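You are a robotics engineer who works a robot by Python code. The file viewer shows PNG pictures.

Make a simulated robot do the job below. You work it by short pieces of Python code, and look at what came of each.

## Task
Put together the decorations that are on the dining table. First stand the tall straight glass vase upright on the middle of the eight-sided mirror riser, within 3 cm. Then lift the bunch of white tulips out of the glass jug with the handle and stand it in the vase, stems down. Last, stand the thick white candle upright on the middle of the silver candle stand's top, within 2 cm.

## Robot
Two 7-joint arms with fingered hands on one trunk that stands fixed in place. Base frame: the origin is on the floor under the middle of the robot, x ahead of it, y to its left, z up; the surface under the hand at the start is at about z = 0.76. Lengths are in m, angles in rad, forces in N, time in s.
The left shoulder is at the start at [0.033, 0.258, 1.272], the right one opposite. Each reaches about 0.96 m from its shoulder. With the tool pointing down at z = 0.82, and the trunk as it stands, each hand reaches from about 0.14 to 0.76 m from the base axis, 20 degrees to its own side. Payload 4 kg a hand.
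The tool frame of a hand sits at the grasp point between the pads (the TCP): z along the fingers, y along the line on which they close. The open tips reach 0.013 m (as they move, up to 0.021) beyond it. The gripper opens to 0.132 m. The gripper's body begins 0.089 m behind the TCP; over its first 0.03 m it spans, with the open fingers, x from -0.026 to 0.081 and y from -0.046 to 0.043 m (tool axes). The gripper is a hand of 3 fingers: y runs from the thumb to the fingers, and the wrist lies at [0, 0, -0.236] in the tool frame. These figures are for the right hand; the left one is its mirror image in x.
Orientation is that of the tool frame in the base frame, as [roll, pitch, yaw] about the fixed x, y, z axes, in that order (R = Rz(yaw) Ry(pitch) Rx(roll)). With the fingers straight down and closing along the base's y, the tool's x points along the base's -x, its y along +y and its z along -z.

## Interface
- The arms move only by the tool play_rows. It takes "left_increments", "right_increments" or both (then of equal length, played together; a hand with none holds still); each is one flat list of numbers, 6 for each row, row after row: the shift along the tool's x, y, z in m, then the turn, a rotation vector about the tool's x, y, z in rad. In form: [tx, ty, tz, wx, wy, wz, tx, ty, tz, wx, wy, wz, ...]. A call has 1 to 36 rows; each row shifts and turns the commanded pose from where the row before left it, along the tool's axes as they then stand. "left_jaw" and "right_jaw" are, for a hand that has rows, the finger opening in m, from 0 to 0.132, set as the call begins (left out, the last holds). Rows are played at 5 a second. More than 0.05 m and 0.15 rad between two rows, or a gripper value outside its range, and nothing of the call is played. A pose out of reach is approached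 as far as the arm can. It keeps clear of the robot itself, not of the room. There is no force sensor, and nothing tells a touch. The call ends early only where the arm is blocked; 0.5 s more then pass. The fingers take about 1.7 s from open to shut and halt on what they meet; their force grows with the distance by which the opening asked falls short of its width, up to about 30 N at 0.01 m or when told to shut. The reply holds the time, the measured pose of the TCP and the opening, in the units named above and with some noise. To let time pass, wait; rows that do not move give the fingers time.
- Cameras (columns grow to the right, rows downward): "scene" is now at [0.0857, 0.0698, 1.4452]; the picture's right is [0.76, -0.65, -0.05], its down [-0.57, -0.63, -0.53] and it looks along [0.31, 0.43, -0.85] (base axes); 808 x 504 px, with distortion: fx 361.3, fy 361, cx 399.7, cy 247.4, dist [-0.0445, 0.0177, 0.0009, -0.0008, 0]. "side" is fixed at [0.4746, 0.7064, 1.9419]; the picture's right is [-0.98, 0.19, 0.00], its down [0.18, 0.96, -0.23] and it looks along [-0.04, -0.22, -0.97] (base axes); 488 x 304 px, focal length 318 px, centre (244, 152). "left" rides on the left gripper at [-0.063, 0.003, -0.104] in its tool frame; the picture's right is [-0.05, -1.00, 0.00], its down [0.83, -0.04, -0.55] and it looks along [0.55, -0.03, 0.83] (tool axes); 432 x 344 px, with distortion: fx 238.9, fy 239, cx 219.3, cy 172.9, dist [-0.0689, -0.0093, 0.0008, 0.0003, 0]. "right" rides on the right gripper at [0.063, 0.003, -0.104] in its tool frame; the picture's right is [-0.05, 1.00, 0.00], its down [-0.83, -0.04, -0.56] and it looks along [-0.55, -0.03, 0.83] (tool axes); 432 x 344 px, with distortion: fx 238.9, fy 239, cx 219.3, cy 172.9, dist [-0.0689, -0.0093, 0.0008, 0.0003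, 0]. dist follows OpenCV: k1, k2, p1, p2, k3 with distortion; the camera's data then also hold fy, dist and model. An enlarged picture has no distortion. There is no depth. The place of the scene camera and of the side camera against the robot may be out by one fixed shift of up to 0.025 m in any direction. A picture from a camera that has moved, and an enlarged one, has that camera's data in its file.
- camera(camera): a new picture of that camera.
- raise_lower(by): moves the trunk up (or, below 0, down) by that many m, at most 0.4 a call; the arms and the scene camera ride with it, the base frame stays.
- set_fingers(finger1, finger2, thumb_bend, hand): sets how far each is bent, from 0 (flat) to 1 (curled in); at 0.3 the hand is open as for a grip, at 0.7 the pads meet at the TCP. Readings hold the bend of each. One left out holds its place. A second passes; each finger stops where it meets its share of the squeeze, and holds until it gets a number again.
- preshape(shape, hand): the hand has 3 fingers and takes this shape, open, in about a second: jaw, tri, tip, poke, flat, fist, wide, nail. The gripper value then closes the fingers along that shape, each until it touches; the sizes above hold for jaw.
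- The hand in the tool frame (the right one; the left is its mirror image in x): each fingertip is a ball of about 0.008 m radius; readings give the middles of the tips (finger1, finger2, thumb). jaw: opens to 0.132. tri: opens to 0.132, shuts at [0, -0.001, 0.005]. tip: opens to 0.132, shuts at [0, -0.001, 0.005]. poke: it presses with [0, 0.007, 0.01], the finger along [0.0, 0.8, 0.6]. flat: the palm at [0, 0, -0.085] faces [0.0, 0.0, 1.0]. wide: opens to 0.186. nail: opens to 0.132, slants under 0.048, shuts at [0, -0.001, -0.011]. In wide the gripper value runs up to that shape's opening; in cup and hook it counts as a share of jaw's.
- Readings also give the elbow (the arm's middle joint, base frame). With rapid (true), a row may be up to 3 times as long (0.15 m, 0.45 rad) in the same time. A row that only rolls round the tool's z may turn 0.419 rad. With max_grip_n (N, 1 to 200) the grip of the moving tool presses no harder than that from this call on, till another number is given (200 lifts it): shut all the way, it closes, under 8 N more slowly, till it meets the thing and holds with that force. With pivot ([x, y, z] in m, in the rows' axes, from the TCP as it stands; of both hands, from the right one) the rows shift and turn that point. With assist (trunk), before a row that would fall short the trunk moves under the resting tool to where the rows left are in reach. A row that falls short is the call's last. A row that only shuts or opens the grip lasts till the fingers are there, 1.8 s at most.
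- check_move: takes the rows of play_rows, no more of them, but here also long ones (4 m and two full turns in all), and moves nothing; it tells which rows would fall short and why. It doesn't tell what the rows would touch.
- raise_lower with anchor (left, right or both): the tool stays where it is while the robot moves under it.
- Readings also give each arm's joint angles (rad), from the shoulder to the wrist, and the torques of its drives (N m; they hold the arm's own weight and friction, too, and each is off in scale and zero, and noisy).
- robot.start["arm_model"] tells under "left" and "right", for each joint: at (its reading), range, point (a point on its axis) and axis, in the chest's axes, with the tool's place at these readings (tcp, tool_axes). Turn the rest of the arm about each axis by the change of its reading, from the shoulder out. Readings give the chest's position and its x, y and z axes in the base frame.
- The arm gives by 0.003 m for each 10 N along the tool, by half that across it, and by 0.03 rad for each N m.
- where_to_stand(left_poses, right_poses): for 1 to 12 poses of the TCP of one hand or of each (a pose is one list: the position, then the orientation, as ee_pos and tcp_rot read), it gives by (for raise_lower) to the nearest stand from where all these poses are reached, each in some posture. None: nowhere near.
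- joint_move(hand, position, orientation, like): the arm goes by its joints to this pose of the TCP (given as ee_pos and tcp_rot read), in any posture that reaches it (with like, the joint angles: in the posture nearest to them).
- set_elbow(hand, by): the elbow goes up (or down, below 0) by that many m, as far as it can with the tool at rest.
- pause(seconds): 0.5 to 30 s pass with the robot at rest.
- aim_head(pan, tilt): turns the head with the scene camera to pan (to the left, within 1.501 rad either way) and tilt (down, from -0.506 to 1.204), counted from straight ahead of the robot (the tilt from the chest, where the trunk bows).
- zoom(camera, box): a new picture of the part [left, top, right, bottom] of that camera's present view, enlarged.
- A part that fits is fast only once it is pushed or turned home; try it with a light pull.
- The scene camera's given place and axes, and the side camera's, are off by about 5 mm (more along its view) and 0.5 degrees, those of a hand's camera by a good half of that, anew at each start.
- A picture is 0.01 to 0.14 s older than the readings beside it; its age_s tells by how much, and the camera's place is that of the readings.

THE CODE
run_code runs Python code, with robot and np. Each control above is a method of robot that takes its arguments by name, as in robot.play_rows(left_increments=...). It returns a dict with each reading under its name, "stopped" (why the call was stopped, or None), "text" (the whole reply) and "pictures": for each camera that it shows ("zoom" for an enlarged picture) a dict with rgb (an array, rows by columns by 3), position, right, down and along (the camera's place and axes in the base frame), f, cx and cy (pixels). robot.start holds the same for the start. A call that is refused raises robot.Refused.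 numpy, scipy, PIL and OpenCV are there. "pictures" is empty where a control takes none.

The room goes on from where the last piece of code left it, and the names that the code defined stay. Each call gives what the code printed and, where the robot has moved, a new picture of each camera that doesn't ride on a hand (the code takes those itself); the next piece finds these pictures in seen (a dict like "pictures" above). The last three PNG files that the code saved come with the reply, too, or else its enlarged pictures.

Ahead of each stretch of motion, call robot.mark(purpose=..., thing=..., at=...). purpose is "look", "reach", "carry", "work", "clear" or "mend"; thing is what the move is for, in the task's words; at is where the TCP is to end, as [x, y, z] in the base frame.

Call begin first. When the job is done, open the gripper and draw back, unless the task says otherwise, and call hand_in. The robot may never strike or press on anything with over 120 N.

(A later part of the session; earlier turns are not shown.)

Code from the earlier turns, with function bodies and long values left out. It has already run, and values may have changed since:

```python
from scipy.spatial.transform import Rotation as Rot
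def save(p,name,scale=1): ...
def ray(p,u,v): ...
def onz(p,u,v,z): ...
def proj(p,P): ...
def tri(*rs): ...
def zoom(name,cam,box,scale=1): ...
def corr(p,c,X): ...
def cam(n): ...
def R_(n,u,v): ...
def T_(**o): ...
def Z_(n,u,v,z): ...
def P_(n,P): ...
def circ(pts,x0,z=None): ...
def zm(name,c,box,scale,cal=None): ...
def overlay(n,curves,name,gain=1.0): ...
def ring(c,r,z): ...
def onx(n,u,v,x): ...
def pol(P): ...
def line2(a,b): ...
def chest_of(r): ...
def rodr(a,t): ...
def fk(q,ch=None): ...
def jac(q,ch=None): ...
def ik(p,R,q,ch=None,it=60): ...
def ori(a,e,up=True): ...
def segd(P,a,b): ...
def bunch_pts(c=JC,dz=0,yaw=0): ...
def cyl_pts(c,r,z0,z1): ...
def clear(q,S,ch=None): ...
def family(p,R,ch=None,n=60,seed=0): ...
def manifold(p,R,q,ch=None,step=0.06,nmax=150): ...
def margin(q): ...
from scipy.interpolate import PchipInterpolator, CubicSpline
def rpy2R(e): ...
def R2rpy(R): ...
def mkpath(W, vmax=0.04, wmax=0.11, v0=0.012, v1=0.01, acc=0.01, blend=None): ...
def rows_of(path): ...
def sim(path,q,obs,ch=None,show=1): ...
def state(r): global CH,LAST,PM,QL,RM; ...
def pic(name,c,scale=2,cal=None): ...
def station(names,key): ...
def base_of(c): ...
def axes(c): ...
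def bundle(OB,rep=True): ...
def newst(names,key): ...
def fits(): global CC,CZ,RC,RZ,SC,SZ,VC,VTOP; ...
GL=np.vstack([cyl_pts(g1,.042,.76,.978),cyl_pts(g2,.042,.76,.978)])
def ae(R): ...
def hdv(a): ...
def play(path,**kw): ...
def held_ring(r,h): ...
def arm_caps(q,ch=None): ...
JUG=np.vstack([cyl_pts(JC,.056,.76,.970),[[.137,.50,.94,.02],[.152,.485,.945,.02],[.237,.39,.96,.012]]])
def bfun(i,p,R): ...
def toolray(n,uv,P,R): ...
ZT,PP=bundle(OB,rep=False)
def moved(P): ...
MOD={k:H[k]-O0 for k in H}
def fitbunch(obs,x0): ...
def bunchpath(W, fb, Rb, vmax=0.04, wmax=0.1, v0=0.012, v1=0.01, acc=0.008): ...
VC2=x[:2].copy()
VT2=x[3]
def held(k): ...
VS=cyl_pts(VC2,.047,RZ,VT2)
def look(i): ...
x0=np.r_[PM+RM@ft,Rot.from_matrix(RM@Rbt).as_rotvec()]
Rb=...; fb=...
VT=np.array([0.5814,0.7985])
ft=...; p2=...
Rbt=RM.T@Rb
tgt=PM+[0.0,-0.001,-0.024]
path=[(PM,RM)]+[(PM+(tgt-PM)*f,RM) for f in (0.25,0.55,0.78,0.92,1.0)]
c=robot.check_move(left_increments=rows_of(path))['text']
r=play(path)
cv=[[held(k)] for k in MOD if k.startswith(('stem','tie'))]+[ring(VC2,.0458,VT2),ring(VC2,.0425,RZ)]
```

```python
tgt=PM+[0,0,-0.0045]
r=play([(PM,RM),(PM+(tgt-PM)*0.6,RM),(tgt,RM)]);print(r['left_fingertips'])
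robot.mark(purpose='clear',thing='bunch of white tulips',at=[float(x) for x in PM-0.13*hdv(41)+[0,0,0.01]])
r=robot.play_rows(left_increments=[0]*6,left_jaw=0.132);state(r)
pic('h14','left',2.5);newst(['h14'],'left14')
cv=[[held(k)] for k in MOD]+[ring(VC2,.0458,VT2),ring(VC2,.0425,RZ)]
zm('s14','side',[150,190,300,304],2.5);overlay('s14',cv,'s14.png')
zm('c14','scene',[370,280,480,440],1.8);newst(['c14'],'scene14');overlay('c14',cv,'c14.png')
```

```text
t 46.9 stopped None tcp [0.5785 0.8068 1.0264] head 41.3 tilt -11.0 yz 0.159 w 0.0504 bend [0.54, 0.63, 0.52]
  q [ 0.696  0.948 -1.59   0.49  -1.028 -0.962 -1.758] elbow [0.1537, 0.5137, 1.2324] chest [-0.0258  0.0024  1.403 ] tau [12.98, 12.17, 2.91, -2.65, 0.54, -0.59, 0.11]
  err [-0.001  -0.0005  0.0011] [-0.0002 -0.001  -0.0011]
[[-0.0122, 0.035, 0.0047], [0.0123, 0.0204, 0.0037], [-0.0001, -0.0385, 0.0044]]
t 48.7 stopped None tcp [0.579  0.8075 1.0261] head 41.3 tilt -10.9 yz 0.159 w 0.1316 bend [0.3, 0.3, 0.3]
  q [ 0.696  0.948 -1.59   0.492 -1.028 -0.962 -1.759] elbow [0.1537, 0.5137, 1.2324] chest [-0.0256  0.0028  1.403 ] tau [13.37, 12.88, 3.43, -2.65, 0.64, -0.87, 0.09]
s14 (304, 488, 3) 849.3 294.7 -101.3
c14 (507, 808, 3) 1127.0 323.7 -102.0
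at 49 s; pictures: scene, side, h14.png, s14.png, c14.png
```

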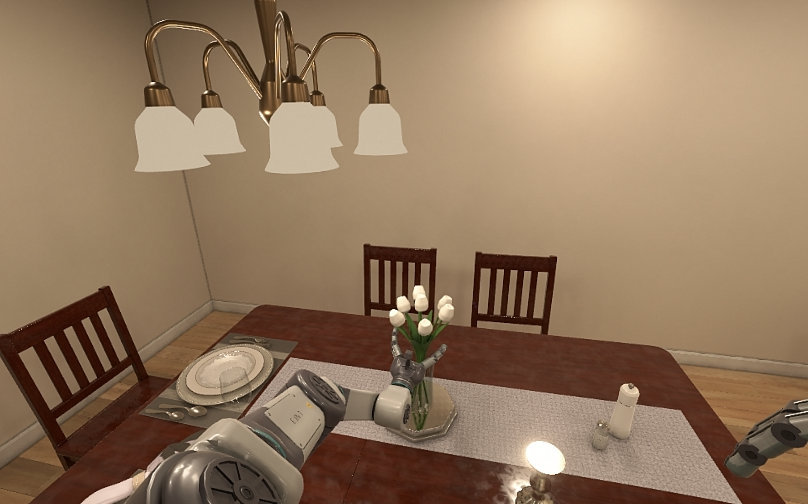

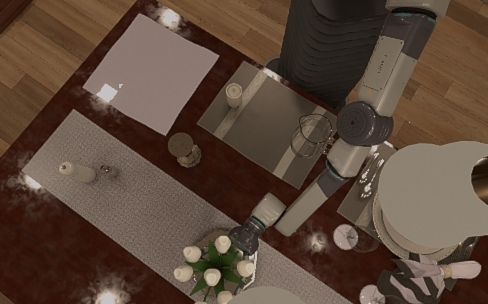

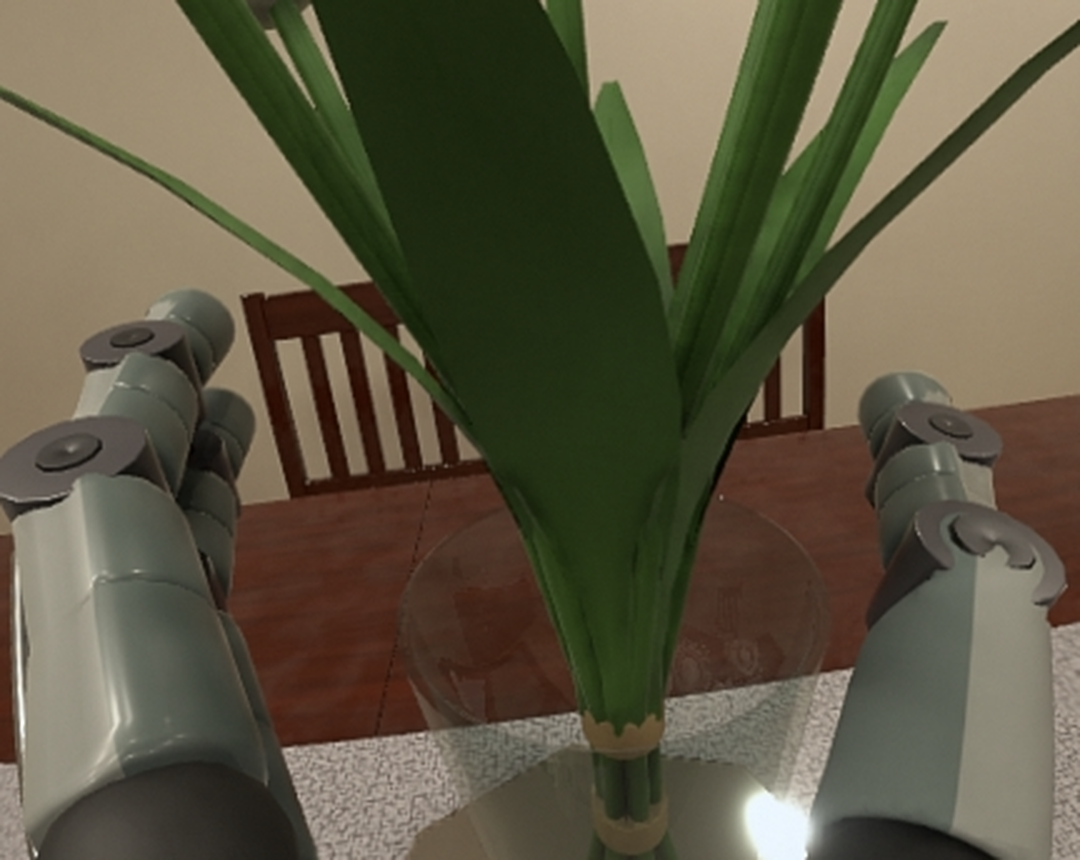

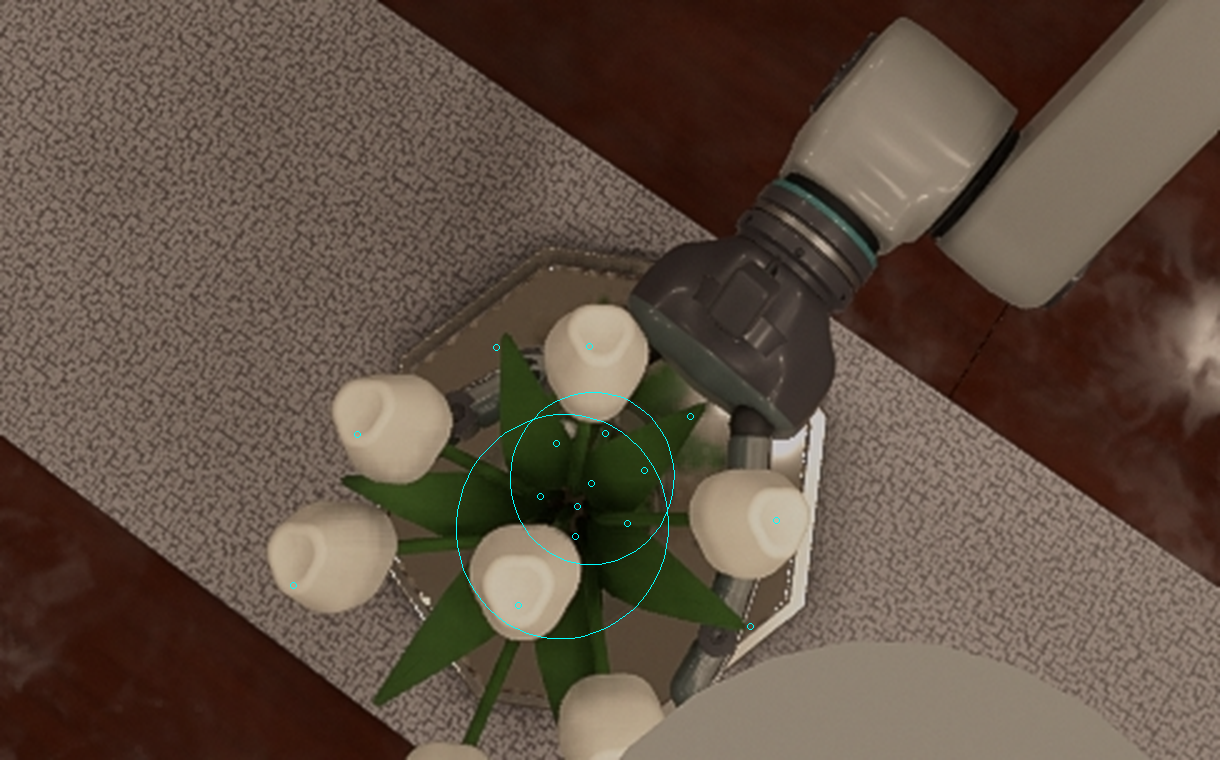

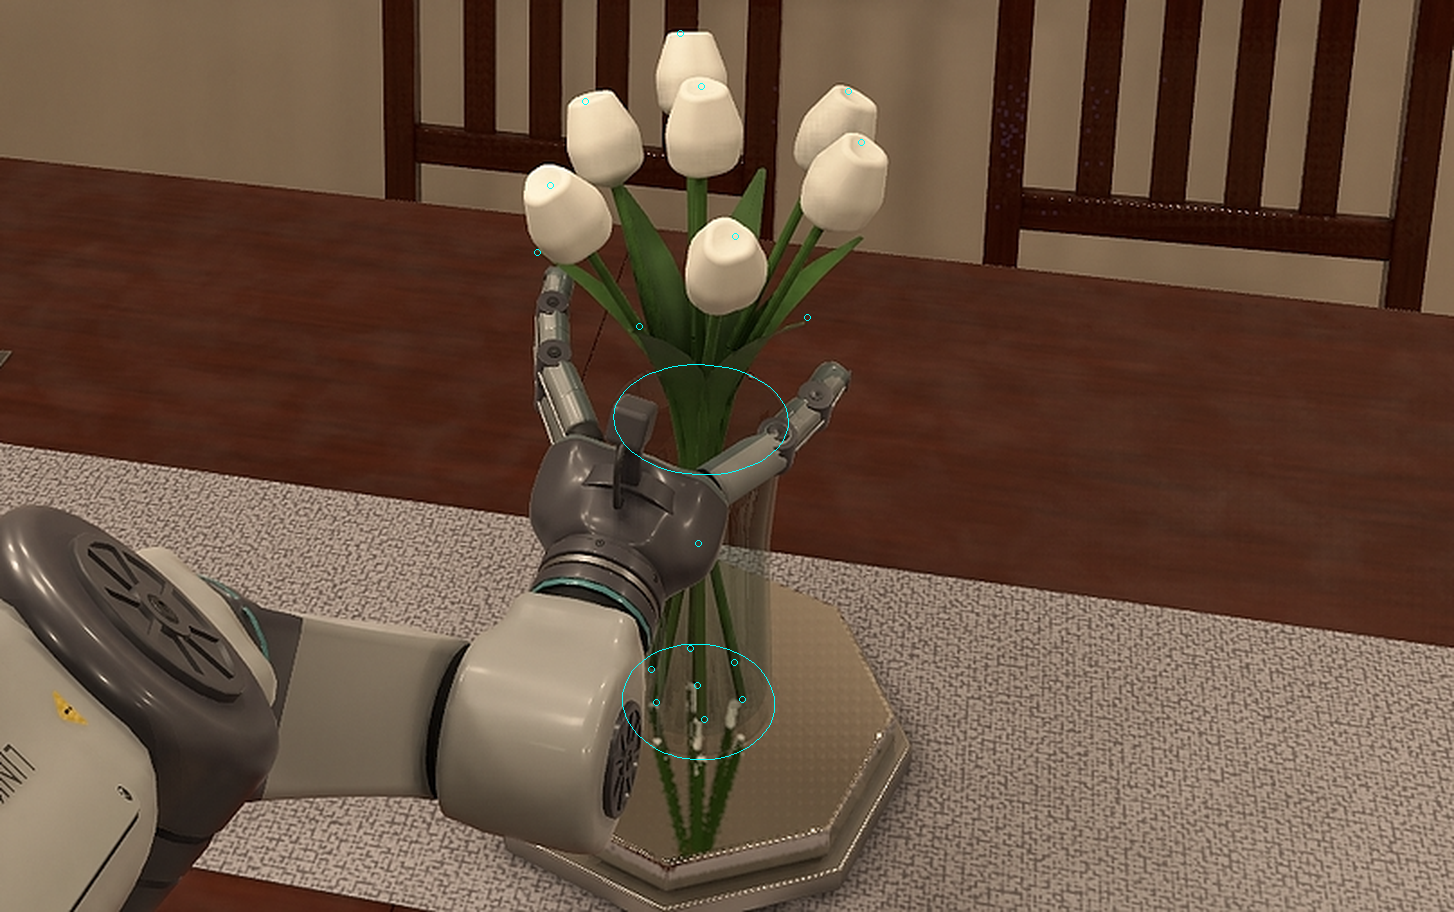

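```python
def ori3(a,e,ro): return ori(a,e)@rodr([0,0,1],np.radians(ro))
def aer(R):
    z=R[:,2];a=np.degrees(np.arctan2(z[1],z[0]));e=-np.degrees(np.arcsin(z[2]));D=ori(a,e).T@R
    return a,e,np.degrees(np.arctan2(D[1,0],D[0,0]))
def mkpath3(W,vmax=0.04,wmax=0.11,v0=0.012,v1=0.01,acc=0.01):
    W=np.array(W,float)
    d=np.maximum(np.linalg.norm(np.diff(W[:,:3],axis=0),axis=1),np.linalg.norm(np.radians(np.diff(W[:,3:],axis=0)),axis=1)*vmax/wmax)
    s=np.r_[0,np.cumsum(d)];f=PchipInterpolator(s,W)
    ss=np.linspace(0,s[-1],400);X=f(ss);Rs=Rot.from_matrix([ori3(*x[3:]) for x in X])
    dl=np.maximum(np.linalg.norm(np.diff(X[:,:3],axis=0),axis=1),(Rs[:-1].inv()*Rs[1:]).magnitude()*vmax/wmax)
    L=np.r_[0,np.cumsum(dl)];Lm=(L[1:]+L[:-1])/2
    v=np.minimum(vmax,np.minimum(np.sqrt(v0**2*.25+2*acc*Lm),np.sqrt(v1**2*.25+2*acc*.6*(L[-1]-Lm))))
    T=np.r_[0,np.cumsum(dl/v)];n=int(np.ceil(T[-1]))
    return [(x[:3],ori3(*x[3:])) for x in f(np.interp(np.linspace(0,T[-1],n+1),T,ss))]
fits();SC_,SZ_,CC_,CZ_=SC.copy(),SZ,CC.copy(),CZ
a0,e0,r0=aer(RM);print(a0,e0,r0)
yawb=np.degrees(np.arctan2((RM@Rbt)[1,0],(RM@Rbt)[0,0]))-4
BU2=bunch_pts(VC2-[0.003,0.003],0.805-0.7665,yawb)
cone=np.array([[VC2[0],VC2[1],z,0.012+(z-0.96)*0.42] for z in np.arange(0.99,1.05,0.01)])
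BU2=np.vstack([BU2,cone]);ST_=cyl_pts(SC,.043,.76,.93);CA=np.vstack([cyl_pts(CC,.03,.76,.86),[[*CC,.88,.006]]])
ak,ek=-10,70
gk=np.r_[CC,0.826];pk=gk-0.10*ori(ak,ek)[:,2]+[0.012,0,0]
h=hdv(a0)
Wk=[[*PM,a0,e0,r0],[*(PM-0.06*h+[0,0,0.001]),a0,e0+4,r0*.8],[*(PM-0.125*h+[0,0,0.004]),a0-4,e0+13,r0*.4],[0.44,0.60,1.05,20,25,0],[0.425,0.40,1.04,2,52,0],[0.41,0.25,0.985,-8,66,0],[*pk,ak,ek,0]]
pkp=mkpath3(Wk,vmax=0.042,wmax=0.12,v0=0.008,v1=0.015,acc=0.008)
Qk=sim(pkp,QL,{'tul':BU2,'vase':VS,'gl':GL,'jug':JUG,'stand':ST_},show=1)
print(robot.check_move(left_increments=rows_of(pkp))['text'])
pk2=mkpath([[*pk,ak,ek],[*gk,ak,ek]]);Q2=sim(pk2,Qk[-1],{'jug':JUG,'can':CA},show=3)
sk=np.r_[SC,0.826+SZ-ZT]
pk3=mkpath([[*gk,ak,ek],[*(gk+[0.01,0.008,0.1]),ak,ek],[0.53,0.30,1.025,-2,ek],[*(sk+[0,0,0.018]),5,ek]]);Q3=sim(pk3,Q2[-1],{'jug':JUG,'tul':BU2},show=3)
```

```text
vase top [0.2976 0.7371 0.0454 0.9482] 0.0027
vase bot (array([0.2972, 0.737 , 0.0426]), np.float64(0.0018))
riser [0.5782 0.8012 0.7945]
stand [0.6411 0.3955 0.0419 0.9281] 0.0009
candle [0.4284 0.21   0.0298 0.8595] 0.0006
jug rim (array([0.1968, 0.4375, 0.0489, 0.9686]), np.float64(0.0018))
tie (array([0.1967, 0.4372, 0.8609]), [0.0001, 0.0001]) centre head (array([0.1974, 0.4377, 1.1428]), [0.0012, 0.0012])
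39.51400331423823 -10.75676617733377 9.32154927516238
0 [0.579 0.808 1.026] True [ 0.7   0.92 -1.6   0.44 -1.04 -0.95 -1.73] [0.16 0.51 1.23] {'tul': (0.01, 'thb'), 'vase': (0.023, 'tha'), 'gl': (0.155, 'fore'), 'jug': (0.156, 'fore1'), 'stand': (0.26, 'wrist')}
1 [0.573 0.802 1.026] True [ 0.69  0.97 -1.58  0.53 -1.02 -0.97 -1.78] [0.15 0.52 1.23] {'tul': (0.011, 'thb'), 'vase': (0.026, 'thb'), 'gl': (0.151, 'fore'), 'jug': (0.157, 'fore'), 'stand': (0.261, 'wrist')}
2 [0.561 0.792 1.026] True [ 0.66  1.04 -1.56  0.69 -0.99 -1.01 -1.84] [0.13 0.54 1.25] {'tul': (0.013, 'thb'), 'vase': (0.03, 'thb'), 'gl': (0.145, 'fore'), 'jug': (0.156, 'fore'), 'stand': (0.263, 'wrist')}
3 [0.542 0.777 1.027] True [ 0.62  1.13 -1.54  0.88 -0.94 -1.05 -1.91] [0.11 0.55 1.26] {'tul': (0.021, 'thb'), 'vase': (0.037, 'thb'), 'gl': (0.14, 'fore'), 'jug': (0.15, 'fore'), 'stand': (0.269, 'wrist')}
4 [0.517 0.758 1.028] True [ 0.58  1.25 -1.52  1.09 -0.9  -1.08 -1.96] [0.09 0.57 1.29] {'tul': (0.038, 'thb'), 'vase': (0.053, 'thb'), 'gl': (0.133, 'wrist'), 'jug': (0.122, 'wrist'), 'stand': (0.272, 'tha')}
5 [0.489 0.736 1.029] True [ 0.54  1.38 -1.53  1.3  -0.88 -1.06 -1.95] [0.06 0.59 1.32] {'tul': (0.069, 'thb'), 'vase': (0.082, 'thb'), 'gl': (0.123, 'wrist'), 'jug': (0.099, 'wrist'), 'stand': (0.269, 'thb')}
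6 [0.471 0.707 1.033] True [ 0.53  1.49 -1.54  1.48 -0.88 -1.   -1.96] [0.04 0.59 1.35] {'tul': (0.075, 'f1b'), 'vase': (0.104, 'f2b'), 'gl': (0.13, 'wrist'), 'jug': (0.092, 'wrist'), 'stand': (0.252, 'thb')}
7 [0.458 0.677 1.039] True [ 0.53  1.59 -1.54  1.63 -0.88 -0.92 -1.98] [0.03 0.6  1.38] {'tul': (0.079, 'f1b'), 'vase': (0.121, 'f2b'), 'gl': (0.146, 'wrist'), 'jug': (0.1, 'wrist'), 'stand': (0.237, 'thb')}
8 [0.449 0.645 1.046] True [ 0.54  1.67 -1.54  1.76 -0.88 -0.82 -2.01] [0.01 0.6  1.41] {'tul': (0.089, 'f1b'), 'vase': (0.138, 'f2b'), 'gl': (0.168, 'wrist'), 'jug': (0.114, 'wrist'), 'stand': (0.224, 'thb')}
9 [0.442 0.612 1.05 ] True [ 0.54  1.73 -1.52  1.86 -0.84 -0.72 -2.08] [0.   0.6  1.42] {'tul': (0.105, 'f1b'), 'vase': (0.158, 'f2b'), 'gl': (0.193, 'wrist'), 'jug': (0.123, 'wrist'), 'stand': (0.211, 'thb')}
10 [0.437 0.575 1.05 ] True [ 0.54  1.77 -1.5   1.96 -0.76 -0.63 -2.2 ] [-0.01  0.6   1.44] {'tul': (0.126, 'f1b'), 'vase': (0.178, 'f1b'), 'gl': (0.221, 'wrist'), 'jug': (0.127, 'wrist'), 'stand': (0.198, 'thb')}
11 [0.434 0.537 1.049] True [ 0.52  1.79 -1.45  2.06 -0.61 -0.57 -2.38] [-0.01  0.6   1.44] {'tul': (0.148, 'f1b'), 'vase': (0.201, 'f1b'), 'gl': (0.252, 'wrist'), 'jug': (0.132, 'wrist'), 'stand': (0.188, 'thb')}
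12 [0.431 0.496 1.047] True [ 0.47  1.78 -1.38  2.15 -0.39 -0.55 -2.62] [-0.    0.6   1.44] {'tul': (0.177, 'f1b'), 'vase': (0.228, 'f1b'), 'gl': (0.29, 'wrist'), 'jug': (0.14, 'wrist'), 'stand': (0.184, 'thb')}
13 [0.429 0.455 1.044] True [ 0.41  1.76 -1.28  2.25 -0.14 -0.59 -2.88] [0.01 0.6  1.44] {'tul': (0.21, 'f1b'), 'vase': (0.259, 'f1b'), 'gl': (0.332, 'wrist'), 'jug': (0.149, 'hand'), 'stand': (0.187, 'thb')}
14 [0.426 0.413 1.041] False [-0.04  1.77 -0.81  2.32  0.03 -0.64 -2.99] [0.03 0.6  1.45] {'tul': (0.246, 'f1b'), 'vase': (0.293, 'f1b'), 'gl': (0.363, 'fore'), 'jug': (0.156, 'hand'), 'stand': (0.198, 'thb')}
15 [0.422 0.372 1.036] True [-0.5   1.85 -0.35  2.36  0.14 -0.67 -2.99] [0.08 0.59 1.46] {'tul': (0.284, 'f1b'), 'vase': (0.329, 'f1b'), 'gl': (0.39, 'fore'), 'jug': (0.158, 'hand'), 'stand': (0.196, 'f1b')}
16 [0.418 0.332 1.026] True [-0.78  1.93 -0.06  2.38  0.23 -0.72 -2.99] [0.12 0.58 1.46] {'tul': (0.324, 'f1b'), 'vase': (0.365, 'f1b'), 'gl': (0.405, 'fore1'), 'jug': (0.157, 'f2a'), 'stand': (0.184, 'f1b')}
17 [0.415 0.297 1.013] True [-0.96  2.05  0.11  2.38  0.29 -0.74 -2.94] [0.16 0.56 1.47] {'tul': (0.361, 'f1b'), 'vase': (0.398, 'f1b'), 'gl': (0.423, 'fore1'), 'jug': (0.154, 'f2a'), 'stand': (0.18, 'f1b')}
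18 [0.412 0.267 0.998] True [-1.07  2.17  0.21  2.36  0.33 -0.74 -2.89] [0.2  0.54 1.47] {'tul': (0.379, 'fore1'), 'vase': (0.426, 'f1b'), 'gl': (0.44, 'fore1'), 'jug': (0.155, 'f2a'), 'stand': (0.179, 'f1b')}
19 [0.41  0.245 0.98 ] True [-1.14  2.28  0.26  2.32  0.36 -0.73 -2.83] [0.23 0.51 1.47] {'tul': (0.374, 'fore1'), 'vase': (0.447, 'f1b'), 'gl': (0.456, 'fore1'), 'jug': (0.158, 'f2a'), 'stand': (0.179, 'f1b')}
20 [0.408 0.232 0.96 ] False [-1.14  2.46  0.2   2.26  0.3  -0.64 -2.62] [0.27 0.47 1.49] {'tul': (0.381, 'fore1'), 'vase': (0.46, 'f1b'), 'gl': (0.483, 'fore'), 'jug': (0.161, 'f2a'), 'stand': (0.179, 'f1b')}
21 [0.408 0.224 0.943] False [-1.14  2.56  0.17  2.22  0.25 -0.6  -2.5 ] [0.28 0.44 1.49] {'tul': (0.386, 'fore1'), 'vase': (0.462, 'f1b'), 'gl': (0.484, 'wrist'), 'jug': (0.167, 'wrist'), 'stand': (0.169, 'f1b')}
22 [0.407 0.219 0.929] False [-1.14  2.56  0.19  2.19  0.25 -0.6  -2.49] [0.28 0.44 1.49] {'tul': (0.385, 'fore1'), 'vase': (0.458, 'f1b'), 'gl': (0.489, 'wrist'), 'jug': (0.171, 'wrist'), 'stand': (0.155, 'f1b')}
23 [0.407 0.216 0.92 ] False [-1.14  2.56  0.2   2.17  0.25 -0.6  -2.48] [0.28 0.44 1.49] {'tul': (0.384, 'fore1'), 'vase': (0.455, 'f1b'), 'gl': (0.491, 'wrist'), 'jug': (0.174, 'wrist'), 'stand': (0.147, 'f1b')}
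every row is in reach
left fingertips at the last pose, as now bent (base frame): [[0.433, 0.286, 0.92], [0.411, 0.29, 0.912], [0.396, 0.141, 0.917]]
0 [0.407 0.216 0.92 ] False [-1.14  2.56  0.2   2.17  0.25 -0.6  -2.48] [0.28 0.44 1.49] {'jug': (0.174, 'wrist'), 'can': (0.084, 'thb')}
3 [0.419 0.212 0.866] False [-1.14  2.56  0.21  2.04  0.14 -0.57 -2.35] [0.29 0.44 1.49] {'jug': (0.183, 'wrist'), 'can': (0.12, 'thb')}
6 [0.428 0.21  0.826] False [-1.14  2.56  0.21  1.96  0.06 -0.56 -2.26] [0.29 0.44 1.49] {'jug': (0.193, 'wrist'), 'can': (0.155, 'thb')}
0 [0.428 0.21  0.826] False [-1.14  2.56  0.21  1.96  0.06 -0.56 -2.26] [0.29 0.44 1.49] {'jug': (0.193, 'wrist'), 'tul': (0.361, 'fore')}
3 [0.432 0.213 0.884] False [-1.14  2.56  0.22  2.05  0.22 -0.55 -2.44] [0.29 0.44 1.49] {'jug': (0.188, 'wrist'), 'tul': (0.376, 'fore1')}
6 [0.468 0.245 0.984] True [-1.04  2.56  0.2   2.16  0.58 -0.48 -2.76] [0.27 0.44 1.52] {'jug': (0.208, 'wrist'), 'tul': (0.399, 'fore1')}
9 [0.545 0.313 1.025] False [-0.92  2.56  0.12  2.01  1.   -0.31 -2.99] [0.26 0.44 1.55] {'jug': (0.255, 'wrist'), 'tul': (0.311, 'f1b')}
12 [0.612 0.371 1.019] False [-1.    2.56 -0.07  1.78  1.21 -0.01 -2.99] [0.27 0.45 1.53] {'jug': (0.233, 'wrist'), 'tul': (0.204, 'f1a')}
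15 [0.641 0.396 1.011] False [-1.14  2.56  0.21  1.27 -0.7   0.42 -1.4 ] [0.29 0.44 1.49] {'jug': (0.356, 'hand'), 'tul': (0.224, 'wrist')}
at 49 s; pictures: scene, side
```

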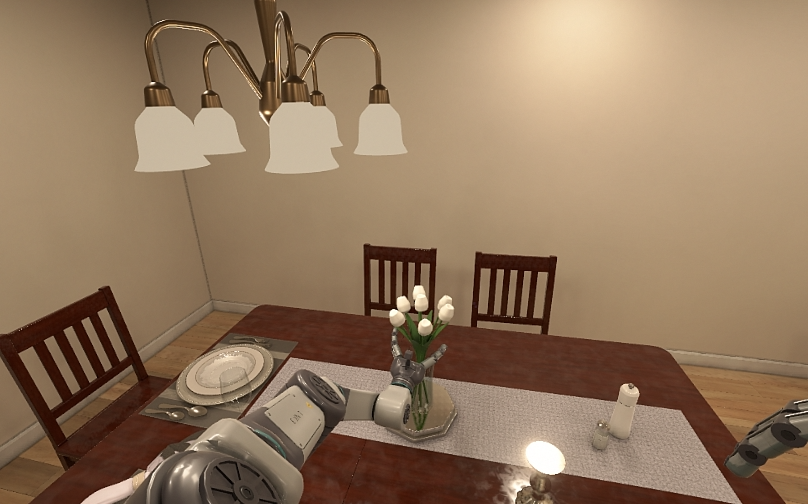

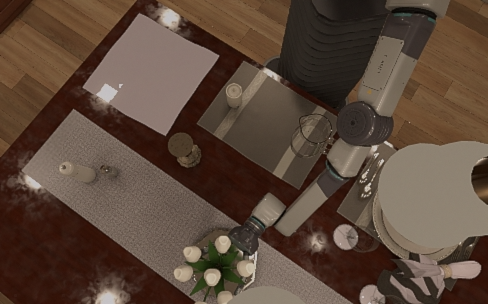

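```python
def trial(hs,es,ak,ek,a_s,verbose=False):
    gk=np.r_[CC,0.826];pk=gk-0.10*ori(ak,ek)[:,2]+0.012*hdv(ak)
    Wk=[[*PM,a0,e0,r0],[*(PM-0.06*h+[0,0,0.001]),a0,e0+4,r0*.8],[*(PM-0.125*h+[0,0,0.004]),a0-5,e0+13,r0*.4],[0.445,0.60,1.05,hs[0],es[0],0],[0.43,0.40,1.04,hs[1],es[1],0],[pk[0],pk[1]+0.03,0.985,ak+2,ek-3,0],[*pk,ak,ek,0]]
    p1=mkpath3(Wk,vmax=0.042,wmax=0.125,v0=0.008,v1=0.015,acc=0.008)
    p2=mkpath([[*pk,ak,ek],[*gk,ak,ek]])
    sk=np.r_[SC,0.826+SZ-ZT]
    p3=mkpath([[*gk,ak,ek],[*(gk+[0.01,0.008,0.1]),ak,ek],[0.53,0.30,1.025,(ak+a_s)/2,ek],[*(sk+[0,0,0.018]),a_s,ek]])
    q=QL.copy();Q=[];okk=True
    for p,R in p1+p2+p3:
        q,ok=ik(p,R,q);Q.append(q);okk&=ok
    Q=np.array(Q)
    print(hs,es,ak,ek,a_s,okk,'n',len(p1),'margin %.2f'%min(margin(q) for q in Q),'maxstep %.2f'%np.abs(np.diff(Q,axis=0)).max(),'grasp',Q[len(p1)+len(p2)-1].round(2),'end',Q[-1].round(2))
    return p1,p2,p3,Q
for hs,es,ak,ek,a_s in [((10,-25),(25,52),-40,70,-15),((5,-30),(25,52),-45,70,-15),((0,-35),(30,60),-45,75,-20),((10,-20),(35,65),-30,75,-10),((5,-20),(40,70),-25,80,-10),((0,-40),(20,45),-55,65,-25),((5,-25),(40,70),-35,75,-15)]:
    trial(hs,es,ak,ek,a_s)
for ak in(-10,-40):
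    F=family(np.r_[CC,0.826],ori(ak,70),n=40);F.sort(key=lambda q:-margin(q))
    for q in F[:6]: print(ak,q.round(2),'%.2f'%margin(q),fk(q)[2][3].round(2))
```

```text
(10, -25) (25, 52) -40 70 -15 False n 26 margin 0.01 maxstep 0.53 grasp [-1.14  2.56  0.44  1.77 -2.47  0.27 -0.24] end [-1.14  2.54  0.14  1.3  -0.28  0.39 -2.14]
(5, -30) (25, 52) -45 70 -15 False n 27 margin 0.01 maxstep 0.34 grasp [-1.14  2.56  0.42  1.75 -2.4   0.21 -0.4 ] end [-1.14  2.55  0.14  1.3  -0.28  0.39 -2.14]
(0, -35) (30, 60) -45 75 -20 False n 28 margin 0.01 maxstep 0.41 grasp [-1.14  2.56  0.39  1.67 -1.85  0.2  -0.93] end [-1.14  2.56  0.15  1.21 -0.28  0.53 -2.2 ]
(10, -20) (35, 65) -30 75 -10 False n 27 margin 0.01 maxstep 1.13 grasp [-1.14  2.56  0.2   1.9   0.1  -0.34 -2.65] end [-1.14  2.56  0.18  1.21 -0.41  0.52 -1.91]
(5, -20) (40, 70) -25 80 -10 True n 28 margin 0.41 maxstep 0.21 grasp [ 0.63  0.83 -1.21  1.59 -2.26  1.06 -1.23] end [ 1.02  0.8  -0.99  1.02 -1.96  1.32 -1.63]
(0, -40) (20, 45) -55 65 -25 False n 27 margin 0.01 maxstep 0.28 grasp [-1.14  2.56  0.42  1.79 -2.85  0.16 -0.13] end [-1.11  2.56  0.08  1.36 -2.85 -0.32  0.62]
(5, -25) (40, 70) -35 75 -15 True n 28 margin 0.41 maxstep 0.21 grasp [ 0.69  0.89 -1.32  1.61 -2.2   0.89 -1.38] end [ 1.03  0.88 -1.1   1.09 -1.86  1.19 -1.69]
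-10 [ 0.05  0.64 -0.81  1.86  0.23 -1.15  2.29] 0.65 [0.04 0.44 1.12]
-10 [ 0.41  0.86 -1.29  1.88  0.33 -1.02  2.63] 0.37 [0.12 0.5  1.18]
-10 [ 0.55  0.89 -1.47  1.89  0.35 -0.98  2.73] 0.28 [0.14 0.5  1.2 ]
-10 [ 1.47  0.63 -2.36  1.69 -2.36  0.63 -0.12] 0.20 [0.29 0.44 1.35]
-10 [ 1.54  0.55 -2.47  1.69 -2.36  0.58 -0.01] 0.09 [0.31 0.42 1.37]
-10 [-0.19 -0.34 -0.    1.78 -0.25 -1.23  1.32] 0.06 [-0.02  0.15  1.08]
-40 [ 0.18  0.8  -0.93  1.87  0.54 -0.99  1.78] 0.64 [0.07 0.48 1.16]
-40 [ 0.93  0.96 -1.88  1.88  0.57 -0.68  2.29] 0.63 [0.18 0.52 1.26]
-40 [ 0.55  0.94 -1.41  1.88  0.58 -0.82  2.05] 0.63 [0.13 0.51 1.21]
-40 [-0.11  0.32 -0.1   1.69 -2.64  1.24 -2.18] 0.22 [0.   0.36 1.08]
-40 [-0.11  0.32 -0.09  1.69 -2.64  1.25 -2.18] 0.22 [0.   0.36 1.08]
-40 [ 1.49  0.69 -2.43  1.61 -2.05  0.35 -0.95] 0.14 [0.28 0.46 1.36]
at 49 s; pictures: none, as the robot has not moved
```

```python
ak,ek,a_s=-30,78,-12
p1,p2,p3,Q=trial((8,-20),(45,72),ak,ek,a_s)
Qk=sim(p1,QL,{'tul':BU2,'vase':VS,'gl':GL,'jug':JUG,'stand':ST_},show=1)
Q2=sim(p2,Qk[-1],{'jug':JUG,'can':CA},show=3);Q3=sim(p3,Q2[-1],{'jug':JUG,'tul':BU2},show=3)
print(robot.check_move(left_increments=rows_of(p1+p2[1:]))['text'])
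print(robot.check_move(left_increments=rows_of(p1[::2]+[p1[-1],p2[-1]]+p3[2::2]+[p3[-1]]))['text'])
for dq in(-0.3,0.3):
    n=np.linalg.svd(jac(QL)[0])[2][-1];q=ik(PM,RM,QL+dq*n)[0];QQ=sim(p1+p2,q,{},show=0);print(dq,min(margin(x) for x in QQ),QQ[-1].round(2))
```

```text
(8, -20) (45, 72) -30 78 -12 False n 28 margin 0.01 maxstep 1.35 grasp [-1.14  2.56  0.23  1.92  0.32 -0.34 -2.84] end [-1.14  2.56  0.19  1.16 -0.42  0.61 -1.94]
0 [0.579 0.808 1.026] True [ 0.7   0.92 -1.6   0.44 -1.04 -0.95 -1.73] [0.16 0.51 1.23] {'tul': (0.01, 'thb'), 'vase': (0.023, 'tha'), 'gl': (0.155, 'fore'), 'jug': (0.156, 'fore1'), 'stand': (0.26, 'wrist')}
1 [0.573 0.802 1.026] True [ 0.69  0.97 -1.58  0.53 -1.02 -0.97 -1.78] [0.15 0.52 1.23] {'tul': (0.011, 'thb'), 'vase': (0.026, 'thb'), 'gl': (0.151, 'fore'), 'jug': (0.157, 'fore'), 'stand': (0.261, 'wrist')}
2 [0.561 0.792 1.026] True [ 0.66  1.04 -1.56  0.69 -0.99 -1.01 -1.84] [0.13 0.54 1.25] {'tul': (0.013, 'thb'), 'vase': (0.03, 'thb'), 'gl': (0.145, 'fore'), 'jug': (0.156, 'fore'), 'stand': (0.263, 'wrist')}
3 [0.542 0.777 1.027] True [ 0.62  1.13 -1.54  0.88 -0.94 -1.05 -1.91] [0.11 0.55 1.26] {'tul': (0.02, 'thb'), 'vase': (0.037, 'thb'), 'gl': (0.14, 'fore'), 'jug': (0.15, 'fore'), 'stand': (0.269, 'wrist')}
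4 [0.518 0.758 1.028] True [ 0.58  1.24 -1.53  1.09 -0.9  -1.08 -1.95] [0.09 0.57 1.29] {'tul': (0.039, 'thb'), 'vase': (0.053, 'thb'), 'gl': (0.132, 'wrist'), 'jug': (0.122, 'wrist'), 'stand': (0.272, 'tha')}
5 [0.489 0.736 1.029] True [ 0.54  1.38 -1.54  1.3  -0.9  -1.06 -1.93] [0.06 0.59 1.32] {'tul': (0.068, 'f1b'), 'vase': (0.083, 'thb'), 'gl': (0.12, 'wrist'), 'jug': (0.098, 'wrist'), 'stand': (0.269, 'thb')}
6 [0.476 0.714 1.032] True [ 0.54  1.48 -1.54  1.44 -0.91 -0.97 -1.94] [0.04 0.59 1.35] {'tul': (0.073, 'f1b'), 'vase': (0.097, 'f2b'), 'gl': (0.123, 'wrist'), 'jug': (0.098, 'wrist'), 'stand': (0.255, 'thb')}
7 [0.468 0.695 1.035] True [ 0.55  1.57 -1.54  1.55 -0.92 -0.86 -1.94] [0.03 0.6  1.38] {'tul': (0.072, 'f1b'), 'vase': (0.106, 'f2b'), 'gl': (0.133, 'wrist'), 'jug': (0.111, 'wrist'), 'stand': (0.244, 'thb')}
8 [0.462 0.679 1.039] True [ 0.56  1.65 -1.53  1.63 -0.92 -0.72 -1.95] [0.02 0.6  1.4 ] {'tul': (0.072, 'f1b'), 'vase': (0.113, 'f2b'), 'gl': (0.147, 'wrist'), 'jug': (0.131, 'wrist'), 'stand': (0.236, 'thb')}
9 [0.457 0.664 1.042] True [ 0.57  1.71 -1.5   1.69 -0.92 -0.56 -1.98] [0.   0.6  1.42] {'tul': (0.072, 'f1b'), 'vase': (0.12, 'f2b'), 'gl': (0.163, 'wrist'), 'jug': (0.155, 'wrist'), 'stand': (0.23, 'thb')}
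10 [0.453 0.648 1.046] True [ 0.58  1.76 -1.47  1.74 -0.89 -0.41 -2.02] [-0.    0.6   1.43] {'tul': (0.075, 'f1b'), 'vase': (0.126, 'f1b'), 'gl': (0.181, 'wrist'), 'jug': (0.178, 'wrist'), 'stand': (0.225, 'thb')}
11 [0.45  0.631 1.048] True [ 0.56  1.8  -1.42  1.78 -0.81 -0.27 -2.13] [-0.01  0.6   1.44] {'tul': (0.081, 'f1b'), 'vase': (0.132, 'f1b'), 'gl': (0.199, 'wrist'), 'jug': (0.195, 'wrist'), 'stand': (0.22, 'thb')}
12 [0.446 0.61  1.05 ] True [ 0.44  1.83 -1.29  1.83 -0.63 -0.18 -2.32] [-0.01  0.59  1.46] {'tul': (0.092, 'f1b'), 'vase': (0.142, 'f1b'), 'gl': (0.219, 'wrist'), 'jug': (0.201, 'hand'), 'stand': (0.213, 'thb')}
13 [0.443 0.585 1.05 ] True [ 0.19  1.88 -1.07  1.89 -0.43 -0.12 -2.5 ] [0.01 0.59 1.48] {'tul': (0.105, 'f1b'), 'vase': (0.155, 'f1b'), 'gl': (0.24, 'wrist'), 'jug': (0.2, 'hand'), 'stand': (0.206, 'thb')}
14 [0.44  0.557 1.049] True [-0.06  1.97 -0.86  1.94 -0.3  -0.08 -2.58] [0.04 0.58 1.51] {'tul': (0.121, 'f1b'), 'vase': (0.17, 'f1b'), 'gl': (0.264, 'wrist'), 'jug': (0.198, 'hand'), 'stand': (0.202, 'thb')}
15 [0.438 0.527 1.048] True [-0.25  2.07 -0.7   1.97 -0.24 -0.03 -2.59] [0.07 0.57 1.54] {'tul': (0.142, 'f1b'), 'vase': (0.19, 'f1b'), 'gl': (0.29, 'wrist'), 'jug': (0.19, 'thb'), 'stand': (0.2, 'thb')}
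16 [0.436 0.494 1.047] True [-0.4   2.18 -0.57  2.   -0.21  0.02 -2.58] [0.11 0.55 1.56] {'tul': (0.169, 'f1b'), 'vase': (0.217, 'f1b'), 'gl': (0.318, 'wrist'), 'jug': (0.182, 'thb'), 'stand': (0.201, 'thb')}
17 [0.433 0.454 1.044] True [-0.51  2.31 -0.47  2.03 -0.18  0.05 -2.55] [0.14 0.52 1.58] {'tul': (0.204, 'f1b'), 'vase': (0.251, 'f1b'), 'gl': (0.35, 'wrist'), 'jug': (0.175, 'thb'), 'stand': (0.203, 'f1b')}
18 [0.431 0.413 1.041] True [-0.59  2.42 -0.39  2.07 -0.16  0.06 -2.52] [0.17 0.49 1.59] {'tul': (0.242, 'f1a'), 'vase': (0.288, 'f2b'), 'gl': (0.381, 'wrist'), 'jug': (0.172, 'thb'), 'stand': (0.18, 'f1b')}
19 [0.428 0.372 1.036] True [-0.66  2.5  -0.31  2.11 -0.14  0.02 -2.49] [0.2  0.47 1.6 ] {'tul': (0.282, 'f1a'), 'vase': (0.325, 'f2b'), 'gl': (0.407, 'wrist'), 'jug': (0.178, 'thb'), 'stand': (0.166, 'f1b')}
20 [0.425 0.332 1.027] False [-0.73  2.56 -0.23  2.15 -0.11 -0.03 -2.47] [0.22 0.45 1.59] {'tul': (0.315, 'wrist'), 'vase': (0.363, 'f2b'), 'gl': (0.428, 'wrist'), 'jug': (0.19, 'hand'), 'stand': (0.156, 'f1b')}
21 [0.423 0.296 1.015] False [-0.79  2.56 -0.14  2.2   0.15 -0.13 -2.68] [0.23 0.45 1.58] {'tul': (0.348, 'wrist'), 'vase': (0.395, 'f2b'), 'gl': (0.443, 'wrist'), 'jug': (0.186, 'f2b'), 'stand': (0.154, 'f1b')}
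22 [0.421 0.266 1.   ] False [-0.87  2.56 -0.01  2.25  0.48 -0.26 -2.99] [0.25 0.45 1.56] {'tul': (0.388, 'f2a'), 'vase': (0.423, 'f2b'), 'gl': (0.472, 'wrist'), 'jug': (0.19, 'f2a'), 'stand': (0.154, 'f1b')}
23 [0.421 0.243 0.984] False [-0.96  2.56  0.07  2.23  0.51 -0.3  -2.99] [0.26 0.44 1.54] {'tul': (0.397, 'fore'), 'vase': (0.442, 'f2b'), 'gl': (0.481, 'wrist'), 'jug': (0.19, 'f2a'), 'stand': (0.155, 'f1b')}
24 [0.421 0.23  0.964] False [-1.04  2.56  0.12  2.19  0.54 -0.32 -2.99] [0.27 0.44 1.52] {'tul': (0.394, 'fore'), 'vase': (0.45, 'f2b'), 'gl': (0.483, 'wrist'), 'jug': (0.187, 'wrist'), 'stand': (0.153, 'f1b')}
25 [0.421 0.222 0.947] False [-1.1   2.56  0.16  2.15  0.56 -0.34 -2.99] [0.28 0.44 1.5 ] {'tul': (0.385, 'fore1'), 'vase': (0.452, 'f2b'), 'gl': (0.482, 'wrist'), 'jug': (0.176, 'wrist'), 'stand': (0.151, 'f1b')}
26 [0.421 0.217 0.933] False [-1.14  2.56  0.18  2.12  0.57 -0.34 -2.99] [0.28 0.44 1.49] {'tul': (0.378, 'fore1'), 'vase': (0.451, 'f2b'), 'gl': (0.481, 'wrist'), 'jug': (0.168, 'wrist'), 'stand': (0.148, 'f1b')}
27 [0.421 0.214 0.924] False [-1.14  2.56  0.19  2.1   0.57 -0.34 -2.99] [0.28 0.44 1.49] {'tul': (0.377, 'fore1'), 'vase': (0.447, 'f2b'), 'gl': (0.484, 'wrist'), 'jug': (0.173, 'wrist'), 'stand': (0.136, 'f1b')}
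0 [0.421 0.214 0.924] False [-1.14  2.56  0.19  2.1   0.57 -0.34 -2.99] [0.28 0.44 1.49] {'jug': (0.173, 'wrist'), 'can': (0.057, 'thb')}
3 [0.425 0.212 0.867] False [-1.14  2.56  0.24  2.    0.47 -0.36 -2.99] [0.29 0.44 1.49] {'jug': (0.2, 'wrist'), 'can': (0.087, 'thb')}
6 [0.428 0.21  0.826] False [-1.14  2.56  0.23  1.92  0.32 -0.34 -2.84] [0.29 0.44 1.49] {'jug': (0.209, 'wrist'), 'can': (0.116, 'thb')}
0 [0.428 0.21  0.826] False [-1.14  2.56  0.23  1.92  0.32 -0.34 -2.84] [0.29 0.44 1.49] {'jug': (0.209, 'wrist'), 'tul': (0.356, 'fore')}
3 [0.432 0.213 0.884] False [-1.14  2.56  0.22  2.    0.51 -0.34 -2.99] [0.29 0.44 1.49] {'jug': (0.193, 'wrist'), 'tul': (0.37, 'fore')}
6 [0.468 0.245 0.984] False [-0.97  2.56  0.04  2.09  0.72 -0.12 -2.99] [0.26 0.45 1.54] {'jug': (0.203, 'wrist'), 'tul': (0.353, 'wrist')}
9 [0.545 0.313 1.025] False [-1.    2.56  0.2   1.6  -0.79  0.47 -1.65] [0.27 0.44 1.53] {'jug': (0.293, 'hand'), 'tul': (0.287, 'wrist')}
12 [0.612 0.371 1.019] False [-1.14  2.54  0.25  1.3  -0.62  0.59 -1.81] [0.28 0.45 1.49] {'jug': (0.343, 'hand'), 'tul': (0.234, 'wrist')}
15 [0.641 0.396 1.011] False [-1.14  2.56  0.19  1.16 -0.42  0.61 -1.94] [0.28 0.44 1.49] {'jug': (0.39, 'hand'), 'tul': (0.21, 'wrist')}
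every row is in reach
left fingertips at the last pose, as now bent (base frame): [[0.478, 0.267, 0.824], [0.457, 0.278, 0.819], [0.393, 0.143, 0.822]]
every row is in reach
left fingertips at the last pose, as now bent (base frame): [[0.669, 0.465, 1.009], [0.646, 0.47, 1.004], [0.627, 0.321, 1.008]]
-0.3 0.009999999999999787 [-1.14  2.56  0.23  1.92  0.32 -0.34 -2.84]
0.3 0.009999999999999787 [-1.14  2.56  0.23  1.92  0.32 -0.34 -2.84]
at 49 s; pictures: scene, side
```

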